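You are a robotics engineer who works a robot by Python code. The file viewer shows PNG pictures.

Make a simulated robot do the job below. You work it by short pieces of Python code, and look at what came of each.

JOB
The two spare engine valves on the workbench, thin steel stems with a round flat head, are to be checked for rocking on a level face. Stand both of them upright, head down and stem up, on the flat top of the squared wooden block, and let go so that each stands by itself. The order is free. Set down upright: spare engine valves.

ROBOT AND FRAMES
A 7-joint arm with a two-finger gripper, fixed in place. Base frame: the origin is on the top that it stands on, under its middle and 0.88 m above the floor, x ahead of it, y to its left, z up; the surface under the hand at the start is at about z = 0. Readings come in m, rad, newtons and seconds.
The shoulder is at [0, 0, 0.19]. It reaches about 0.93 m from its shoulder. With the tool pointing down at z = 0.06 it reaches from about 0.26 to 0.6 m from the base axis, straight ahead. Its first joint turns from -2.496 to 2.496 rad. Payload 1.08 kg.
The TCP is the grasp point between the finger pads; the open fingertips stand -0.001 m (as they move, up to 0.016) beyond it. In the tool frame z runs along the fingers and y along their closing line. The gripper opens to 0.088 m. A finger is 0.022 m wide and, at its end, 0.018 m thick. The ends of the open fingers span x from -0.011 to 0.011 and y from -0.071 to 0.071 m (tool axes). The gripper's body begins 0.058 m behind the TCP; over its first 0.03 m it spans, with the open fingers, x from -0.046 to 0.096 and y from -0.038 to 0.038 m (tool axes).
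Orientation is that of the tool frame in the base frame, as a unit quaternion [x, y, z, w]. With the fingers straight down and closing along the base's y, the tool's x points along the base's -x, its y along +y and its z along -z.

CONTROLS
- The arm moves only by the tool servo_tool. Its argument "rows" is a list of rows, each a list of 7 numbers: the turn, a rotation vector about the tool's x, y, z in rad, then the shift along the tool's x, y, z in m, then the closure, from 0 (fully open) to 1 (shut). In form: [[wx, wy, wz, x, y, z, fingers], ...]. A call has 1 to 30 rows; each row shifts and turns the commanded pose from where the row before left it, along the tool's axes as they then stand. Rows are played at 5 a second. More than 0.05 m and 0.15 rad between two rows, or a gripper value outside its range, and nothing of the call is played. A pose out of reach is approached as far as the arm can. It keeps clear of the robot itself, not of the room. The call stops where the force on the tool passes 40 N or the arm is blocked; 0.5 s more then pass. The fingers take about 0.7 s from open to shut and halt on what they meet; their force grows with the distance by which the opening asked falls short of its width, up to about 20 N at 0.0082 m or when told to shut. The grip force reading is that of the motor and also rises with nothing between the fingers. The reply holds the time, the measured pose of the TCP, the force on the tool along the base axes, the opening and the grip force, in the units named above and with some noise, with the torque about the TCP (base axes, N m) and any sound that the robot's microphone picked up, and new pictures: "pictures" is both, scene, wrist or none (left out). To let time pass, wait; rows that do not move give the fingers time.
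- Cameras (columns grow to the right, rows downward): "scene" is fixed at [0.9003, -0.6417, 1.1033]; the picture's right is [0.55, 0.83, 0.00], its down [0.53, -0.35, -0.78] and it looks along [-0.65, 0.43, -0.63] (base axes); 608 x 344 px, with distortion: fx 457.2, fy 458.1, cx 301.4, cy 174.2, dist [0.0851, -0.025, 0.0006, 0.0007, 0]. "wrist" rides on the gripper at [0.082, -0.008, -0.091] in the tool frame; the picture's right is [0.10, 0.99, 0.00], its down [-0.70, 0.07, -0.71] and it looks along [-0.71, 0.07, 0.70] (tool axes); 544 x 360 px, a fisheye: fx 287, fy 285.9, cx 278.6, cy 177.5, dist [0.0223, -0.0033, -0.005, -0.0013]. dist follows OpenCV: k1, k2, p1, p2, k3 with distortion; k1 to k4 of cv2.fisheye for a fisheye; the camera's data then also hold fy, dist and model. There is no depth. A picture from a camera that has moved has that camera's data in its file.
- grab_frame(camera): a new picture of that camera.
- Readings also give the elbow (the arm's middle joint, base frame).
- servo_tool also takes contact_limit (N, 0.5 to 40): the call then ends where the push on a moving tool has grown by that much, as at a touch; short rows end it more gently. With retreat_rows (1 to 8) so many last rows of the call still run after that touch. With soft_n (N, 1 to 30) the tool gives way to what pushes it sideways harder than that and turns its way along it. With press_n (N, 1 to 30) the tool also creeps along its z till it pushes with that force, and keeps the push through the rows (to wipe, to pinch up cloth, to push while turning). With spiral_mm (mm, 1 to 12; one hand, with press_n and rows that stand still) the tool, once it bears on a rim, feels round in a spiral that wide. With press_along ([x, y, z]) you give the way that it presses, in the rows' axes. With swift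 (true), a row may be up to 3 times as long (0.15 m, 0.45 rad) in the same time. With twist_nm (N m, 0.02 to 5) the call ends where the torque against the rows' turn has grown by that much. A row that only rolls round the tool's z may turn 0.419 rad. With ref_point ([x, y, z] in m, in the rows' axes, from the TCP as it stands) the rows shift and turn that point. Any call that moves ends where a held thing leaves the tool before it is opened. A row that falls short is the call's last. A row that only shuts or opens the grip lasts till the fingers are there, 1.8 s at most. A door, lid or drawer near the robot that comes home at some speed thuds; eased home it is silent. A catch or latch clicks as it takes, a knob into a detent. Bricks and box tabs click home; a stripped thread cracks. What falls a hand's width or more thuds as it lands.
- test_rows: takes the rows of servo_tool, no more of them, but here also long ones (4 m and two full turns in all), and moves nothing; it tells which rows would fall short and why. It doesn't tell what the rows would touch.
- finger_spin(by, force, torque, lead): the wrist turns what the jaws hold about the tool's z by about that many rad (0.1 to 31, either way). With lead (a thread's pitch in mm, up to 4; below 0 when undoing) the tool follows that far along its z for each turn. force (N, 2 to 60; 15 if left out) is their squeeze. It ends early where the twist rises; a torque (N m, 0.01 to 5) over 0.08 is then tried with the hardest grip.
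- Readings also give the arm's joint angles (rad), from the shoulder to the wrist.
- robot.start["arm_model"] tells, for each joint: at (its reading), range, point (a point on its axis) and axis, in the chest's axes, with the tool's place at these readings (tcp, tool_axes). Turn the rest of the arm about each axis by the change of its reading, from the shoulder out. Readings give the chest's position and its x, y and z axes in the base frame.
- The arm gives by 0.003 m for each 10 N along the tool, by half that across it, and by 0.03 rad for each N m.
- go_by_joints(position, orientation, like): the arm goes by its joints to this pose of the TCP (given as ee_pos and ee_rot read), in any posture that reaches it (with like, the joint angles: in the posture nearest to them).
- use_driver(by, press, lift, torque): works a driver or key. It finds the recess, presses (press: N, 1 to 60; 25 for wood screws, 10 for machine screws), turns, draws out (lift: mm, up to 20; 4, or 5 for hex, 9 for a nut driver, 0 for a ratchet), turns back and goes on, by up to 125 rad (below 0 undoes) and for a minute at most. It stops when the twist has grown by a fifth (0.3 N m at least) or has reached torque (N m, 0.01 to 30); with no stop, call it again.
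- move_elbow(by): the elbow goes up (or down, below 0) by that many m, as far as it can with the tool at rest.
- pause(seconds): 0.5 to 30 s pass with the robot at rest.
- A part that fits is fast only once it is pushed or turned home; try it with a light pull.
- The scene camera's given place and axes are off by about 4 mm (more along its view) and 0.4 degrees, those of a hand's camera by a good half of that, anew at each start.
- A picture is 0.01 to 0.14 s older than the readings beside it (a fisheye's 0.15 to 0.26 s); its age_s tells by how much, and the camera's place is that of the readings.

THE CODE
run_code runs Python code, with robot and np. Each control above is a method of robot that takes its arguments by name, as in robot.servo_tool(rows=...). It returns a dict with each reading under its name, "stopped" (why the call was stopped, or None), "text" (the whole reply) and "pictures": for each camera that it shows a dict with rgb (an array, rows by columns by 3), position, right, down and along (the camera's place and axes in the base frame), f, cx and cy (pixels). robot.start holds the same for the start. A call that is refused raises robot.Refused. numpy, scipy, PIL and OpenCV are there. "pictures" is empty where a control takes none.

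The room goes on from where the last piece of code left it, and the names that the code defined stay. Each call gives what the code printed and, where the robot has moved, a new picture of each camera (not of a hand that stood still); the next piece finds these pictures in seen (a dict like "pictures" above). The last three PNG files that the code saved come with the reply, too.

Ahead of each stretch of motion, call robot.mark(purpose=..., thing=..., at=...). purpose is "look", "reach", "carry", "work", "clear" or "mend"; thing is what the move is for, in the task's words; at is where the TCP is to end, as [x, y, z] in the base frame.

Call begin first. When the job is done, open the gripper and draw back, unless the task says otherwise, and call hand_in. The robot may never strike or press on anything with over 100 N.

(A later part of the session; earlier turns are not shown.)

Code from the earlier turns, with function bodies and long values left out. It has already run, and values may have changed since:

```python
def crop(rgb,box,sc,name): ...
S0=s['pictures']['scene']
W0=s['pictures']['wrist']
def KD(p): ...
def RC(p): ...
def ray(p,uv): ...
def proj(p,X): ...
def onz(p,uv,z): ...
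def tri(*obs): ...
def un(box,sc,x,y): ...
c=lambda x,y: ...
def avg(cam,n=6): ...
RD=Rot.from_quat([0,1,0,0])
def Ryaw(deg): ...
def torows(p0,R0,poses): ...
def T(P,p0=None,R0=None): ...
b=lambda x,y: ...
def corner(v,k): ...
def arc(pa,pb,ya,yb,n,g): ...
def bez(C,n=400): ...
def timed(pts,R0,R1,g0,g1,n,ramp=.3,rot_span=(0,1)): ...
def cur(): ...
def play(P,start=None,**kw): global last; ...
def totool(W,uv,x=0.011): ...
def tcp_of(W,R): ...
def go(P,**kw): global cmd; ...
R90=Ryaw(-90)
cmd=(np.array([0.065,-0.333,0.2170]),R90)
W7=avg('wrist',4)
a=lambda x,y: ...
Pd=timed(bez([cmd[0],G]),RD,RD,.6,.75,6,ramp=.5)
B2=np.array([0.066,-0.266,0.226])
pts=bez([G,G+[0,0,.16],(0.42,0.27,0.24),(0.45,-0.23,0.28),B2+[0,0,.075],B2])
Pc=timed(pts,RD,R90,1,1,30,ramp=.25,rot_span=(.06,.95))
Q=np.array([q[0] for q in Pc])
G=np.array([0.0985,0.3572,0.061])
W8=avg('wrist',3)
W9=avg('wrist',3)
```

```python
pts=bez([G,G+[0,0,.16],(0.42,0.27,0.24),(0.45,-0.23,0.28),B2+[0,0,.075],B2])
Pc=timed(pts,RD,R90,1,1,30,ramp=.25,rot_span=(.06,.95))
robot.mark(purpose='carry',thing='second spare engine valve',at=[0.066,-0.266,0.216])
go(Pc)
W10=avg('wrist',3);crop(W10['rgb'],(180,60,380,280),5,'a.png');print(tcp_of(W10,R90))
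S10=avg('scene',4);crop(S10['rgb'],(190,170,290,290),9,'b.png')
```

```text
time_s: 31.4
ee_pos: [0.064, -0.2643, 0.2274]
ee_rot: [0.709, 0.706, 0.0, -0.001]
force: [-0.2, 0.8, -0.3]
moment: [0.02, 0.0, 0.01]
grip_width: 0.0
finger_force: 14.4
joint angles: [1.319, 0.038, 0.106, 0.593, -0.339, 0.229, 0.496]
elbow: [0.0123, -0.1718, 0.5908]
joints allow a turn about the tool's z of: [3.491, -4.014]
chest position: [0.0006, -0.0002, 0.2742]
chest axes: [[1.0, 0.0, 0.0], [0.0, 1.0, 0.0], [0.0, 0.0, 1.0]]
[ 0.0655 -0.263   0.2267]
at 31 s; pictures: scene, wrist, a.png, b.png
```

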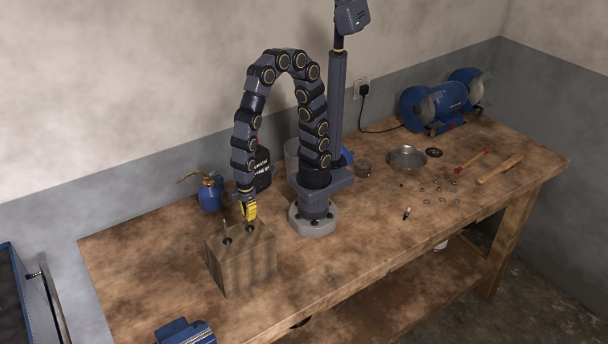

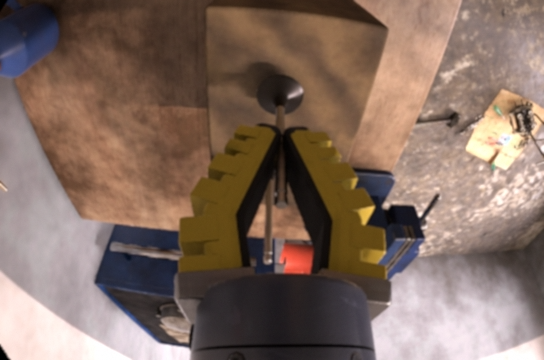

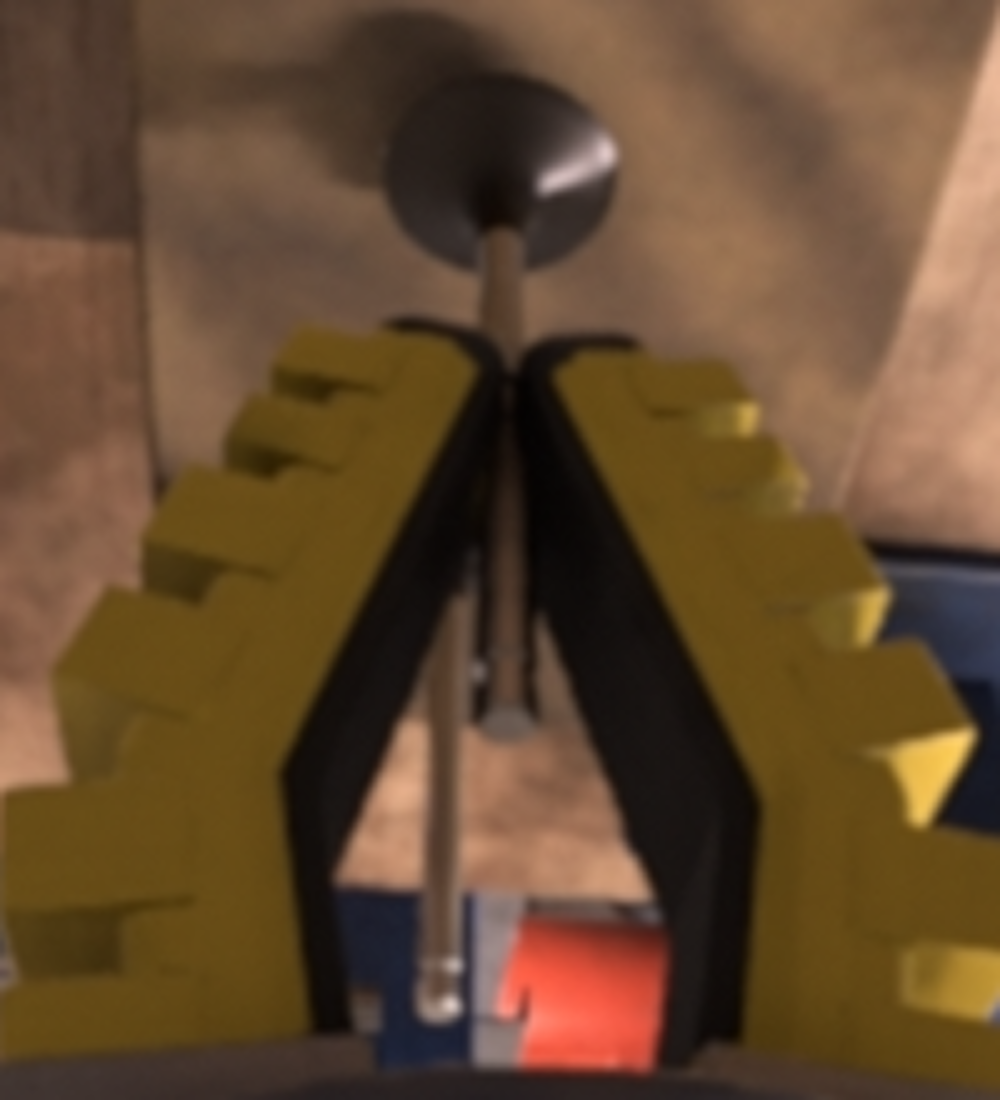

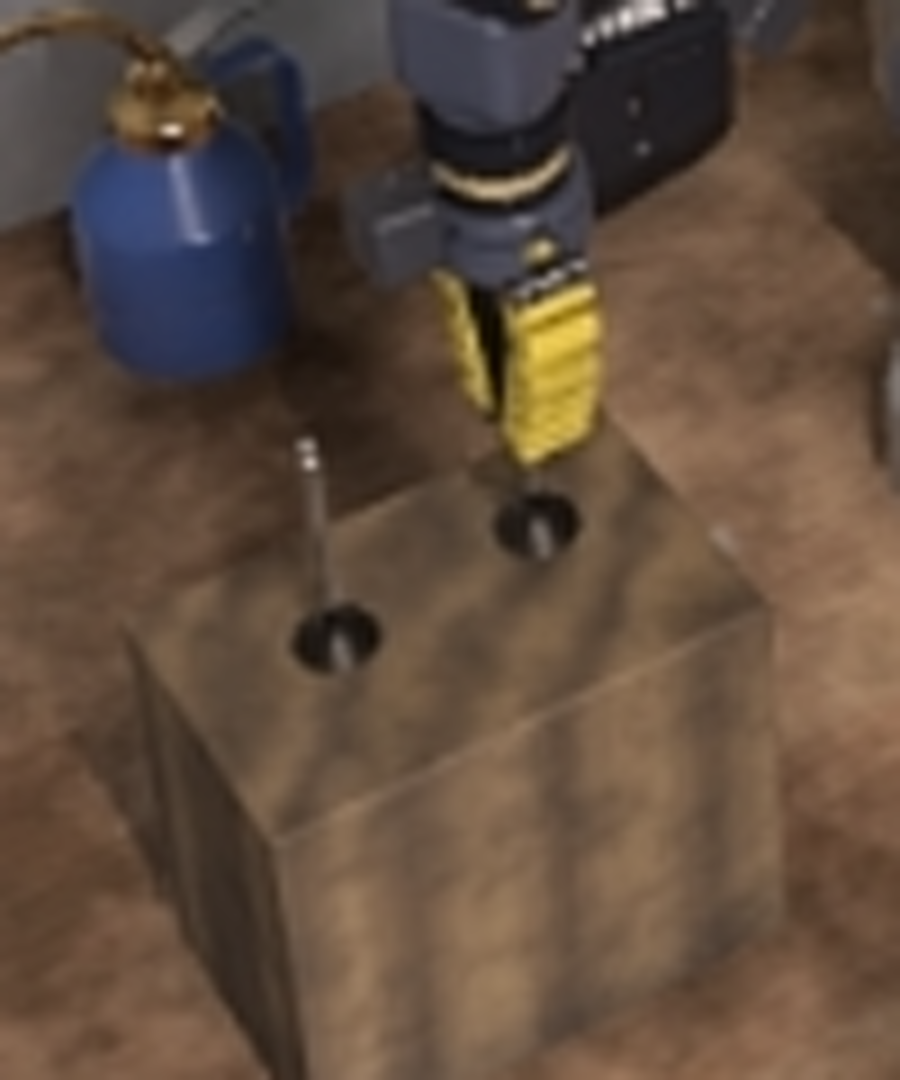

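```python
dz=np.cumsum([.003,.002,.0015]+[.001]*9)
go([(B2-[0,0,d],R90,1.) for d in dz],contact_limit=2.0)
W11=avg('wrist',3);crop(W11['rgb'],(180,60,380,280),5,'a.png');print(tcp_of(W11,R90))
```

```text
time_s: 33.4
ee_pos: [0.0642, -0.2641, 0.216]
ee_rot: [0.709, 0.706, 0.0, -0.001]
force: [0.1, -0.9, 1.0]
moment: [0.03, -0.01, 0.0]
grip_width: 0.0
finger_force: 14.1
joint angles: [1.321, 0.049, 0.099, 0.597, -0.337, 0.213, 0.499]
elbow: [0.0163, -0.1779, 0.5845]
joints allow a turn about the tool's z of: [3.491, -4.014]
chest position: [0.0006, -0.0002, 0.2742]
chest axes: [[1.0, 0.0, 0.0], [0.0, 1.0, 0.0], [0.0, 0.0, 1.0]]
stopped in row 7: the force on the tool changed by as much as was asked; the commanded pose now lies on the row's line, as far along as the tool got
[ 0.0642 -0.2638  0.2158]
at 33 s; pictures: scene, wrist, a.png
```

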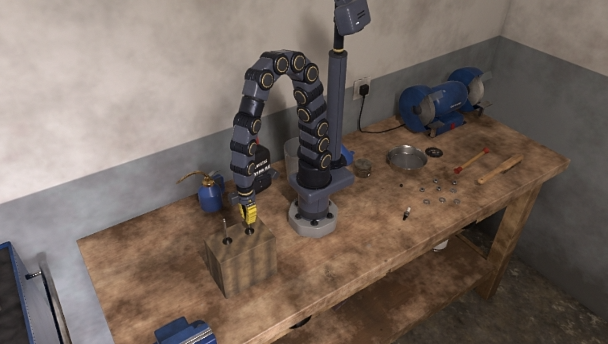

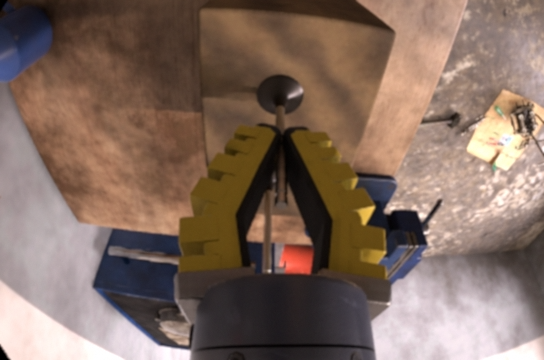

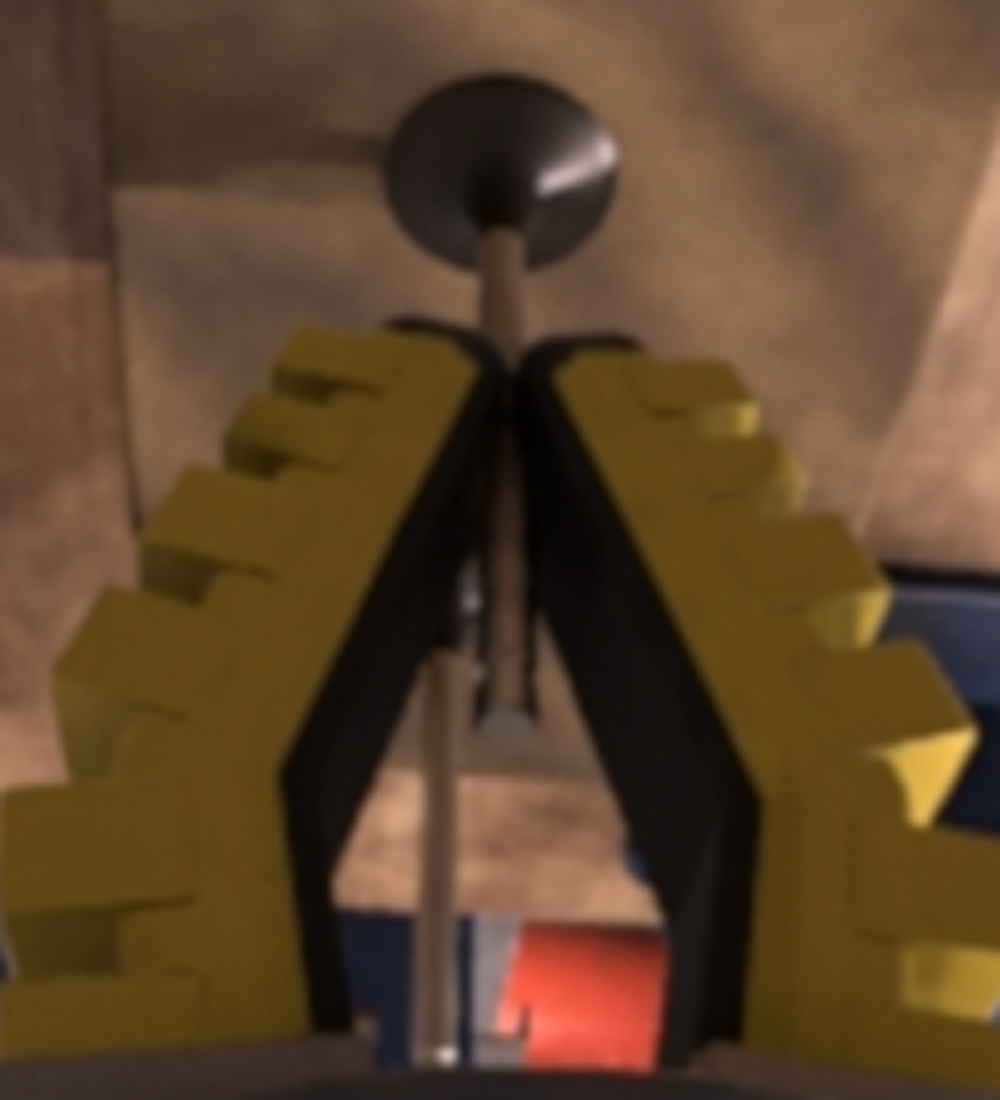

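```python
cmd=(np.array([0.066,-0.266,0.216]),R90);G=cmd[0];U=G+[0,0,.115]
P=[(G,R90,.9),(G,R90,.8),(G,R90,.6)]+timed(bez([G,U]),R90,R90,.6,0,8,ramp=.45)
P=[(p,R,float(np.clip(g,0,1))) for p,R,g in P]
robot.mark(purpose='clear',thing='second spare engine valve',at=[float(v) for v in U])
go(P)
W12=avg('wrist',4);crop(W12['rgb'],(170,0,390,220),5,'a.png')
S12=avg('scene',6);crop(S12['rgb'],(190,170,290,290),9,'b.png');crop(S12['rgb'],(130,0,608,344),3,'c.png')
```

```text
time_s: 36.6
ee_pos: [0.0644, -0.2663, 0.3326]
ee_rot: [0.709, 0.706, 0.0, 0.0]
force: [0.1, 0.1, -0.4]
moment: [-0.02, -0.01, 0.02]
grip_width: 0.0864
finger_force: 0.4
joint angles: [1.246, -0.023, 0.141, 0.51, -0.302, 0.398, 0.463]
elbow: [-0.0091, -0.1189, 0.6377]
joints allow a turn about the tool's z of: [3.491, -3.84]
chest position: [0.0006, -0.0002, 0.2742]
chest axes: [[1.0, 0.0, 0.0], [0.0, 1.0, 0.0], [0.0, 0.0, 1.0]]
at 37 s; pictures: scene, wrist, a.png, b.png, c.png
```

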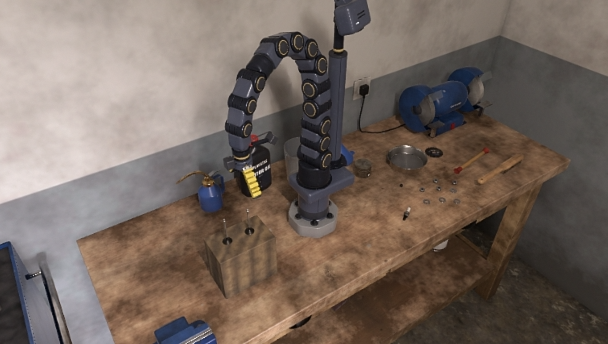

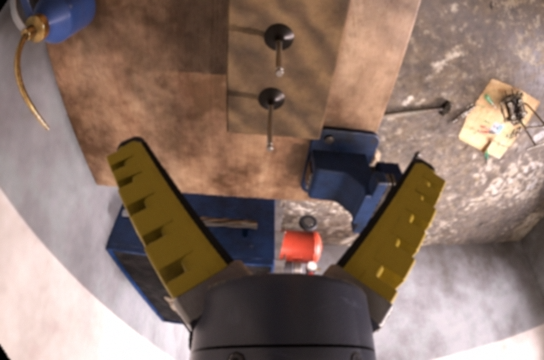

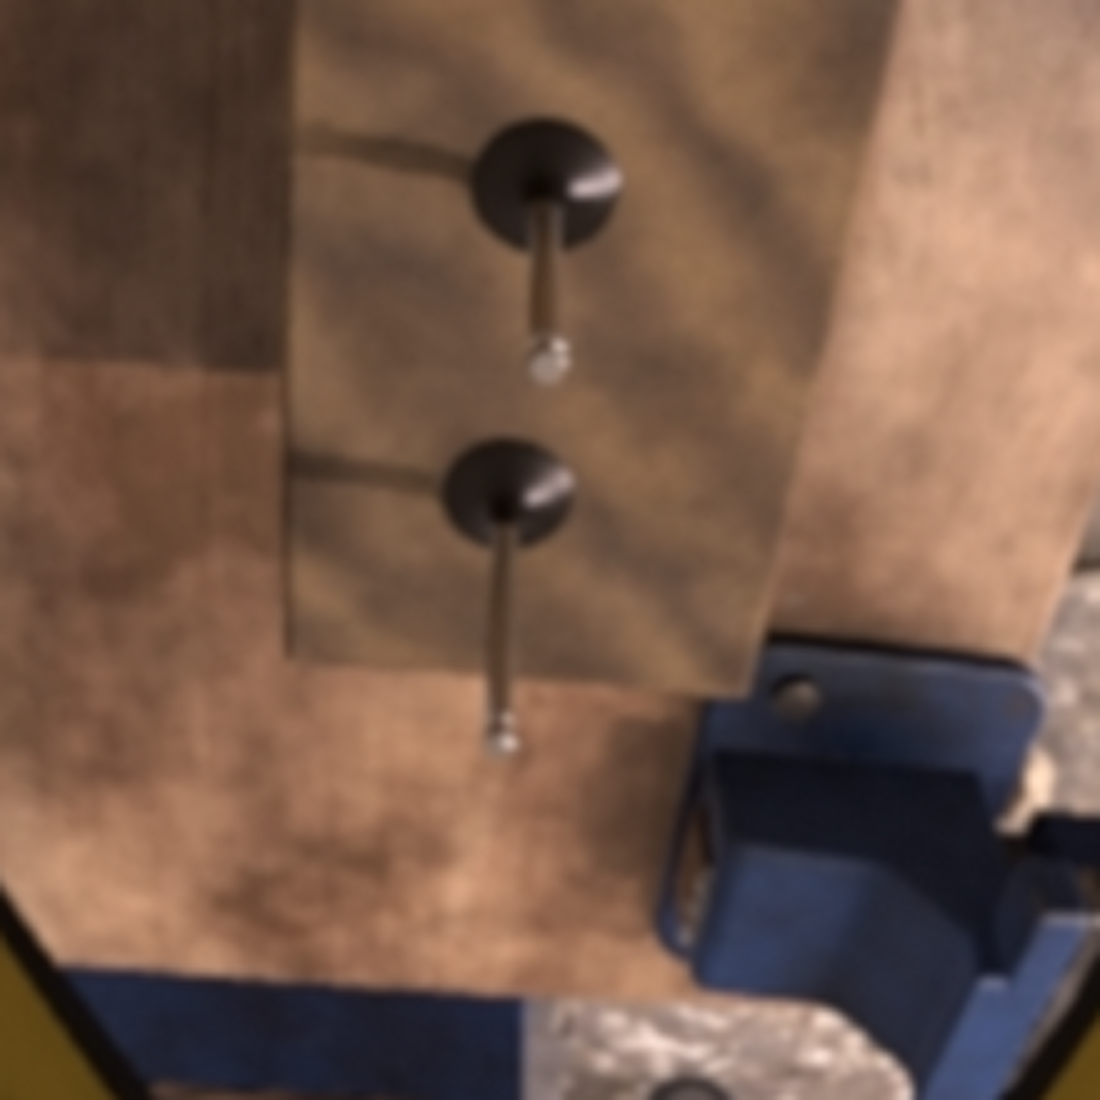

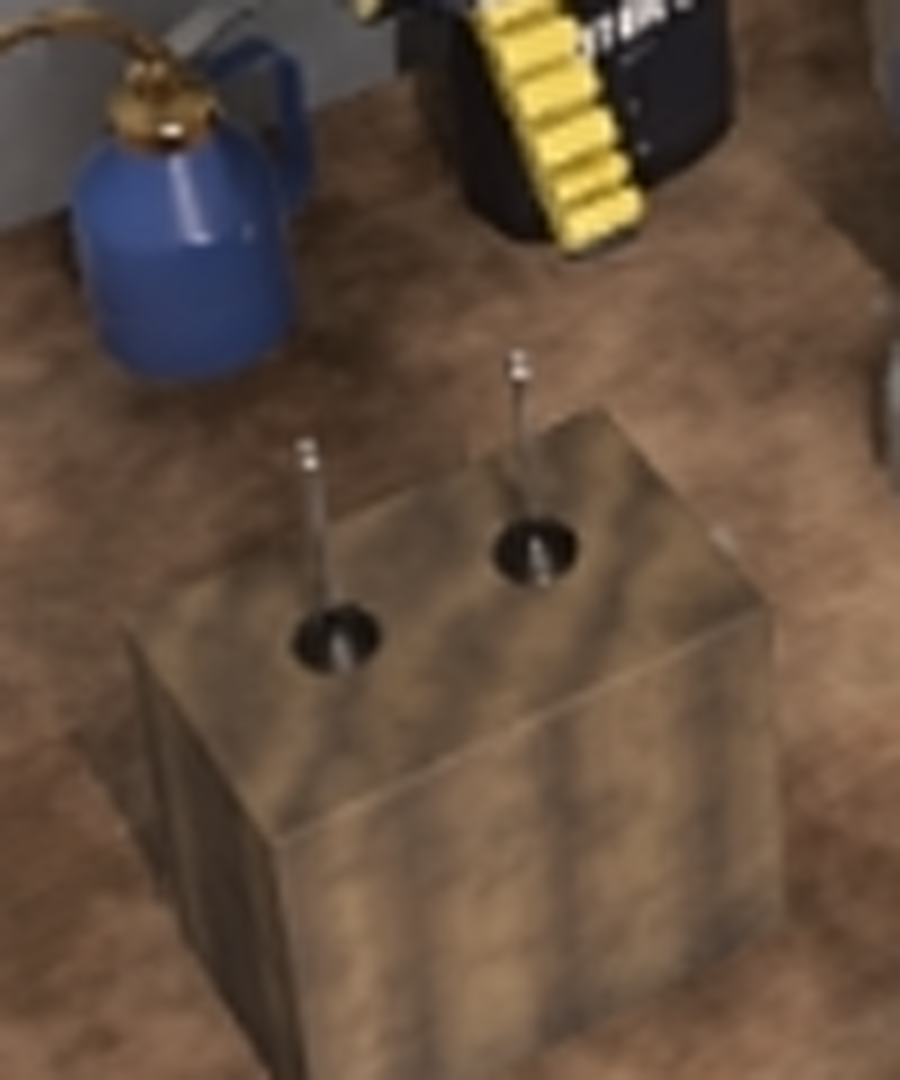

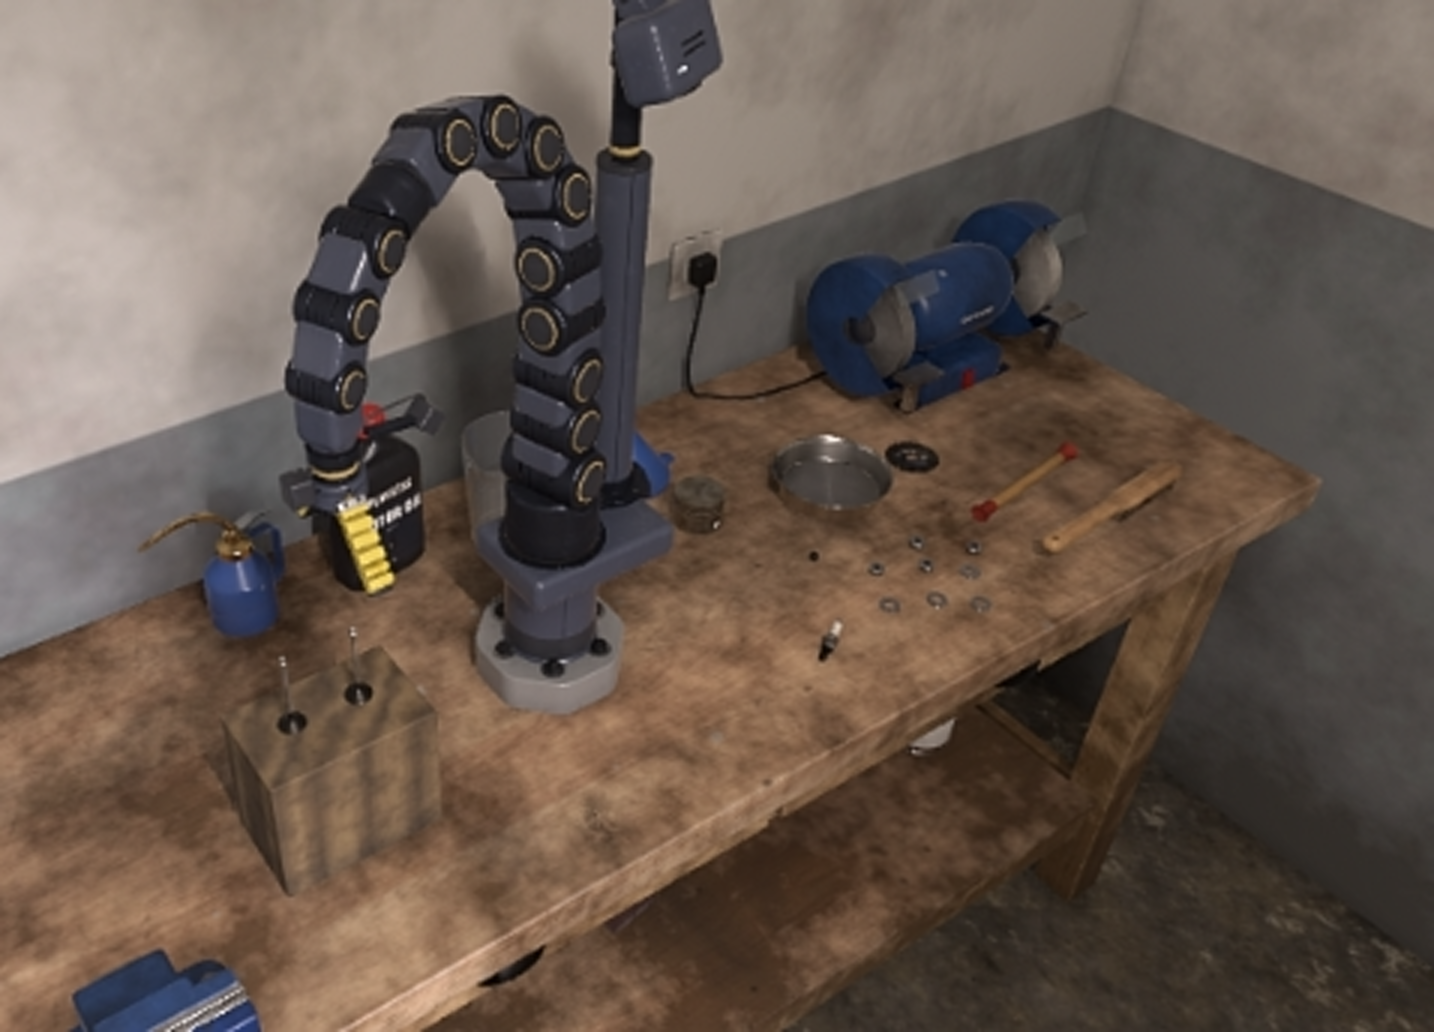

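Request:
hand_in()

```text
Handed in.
```

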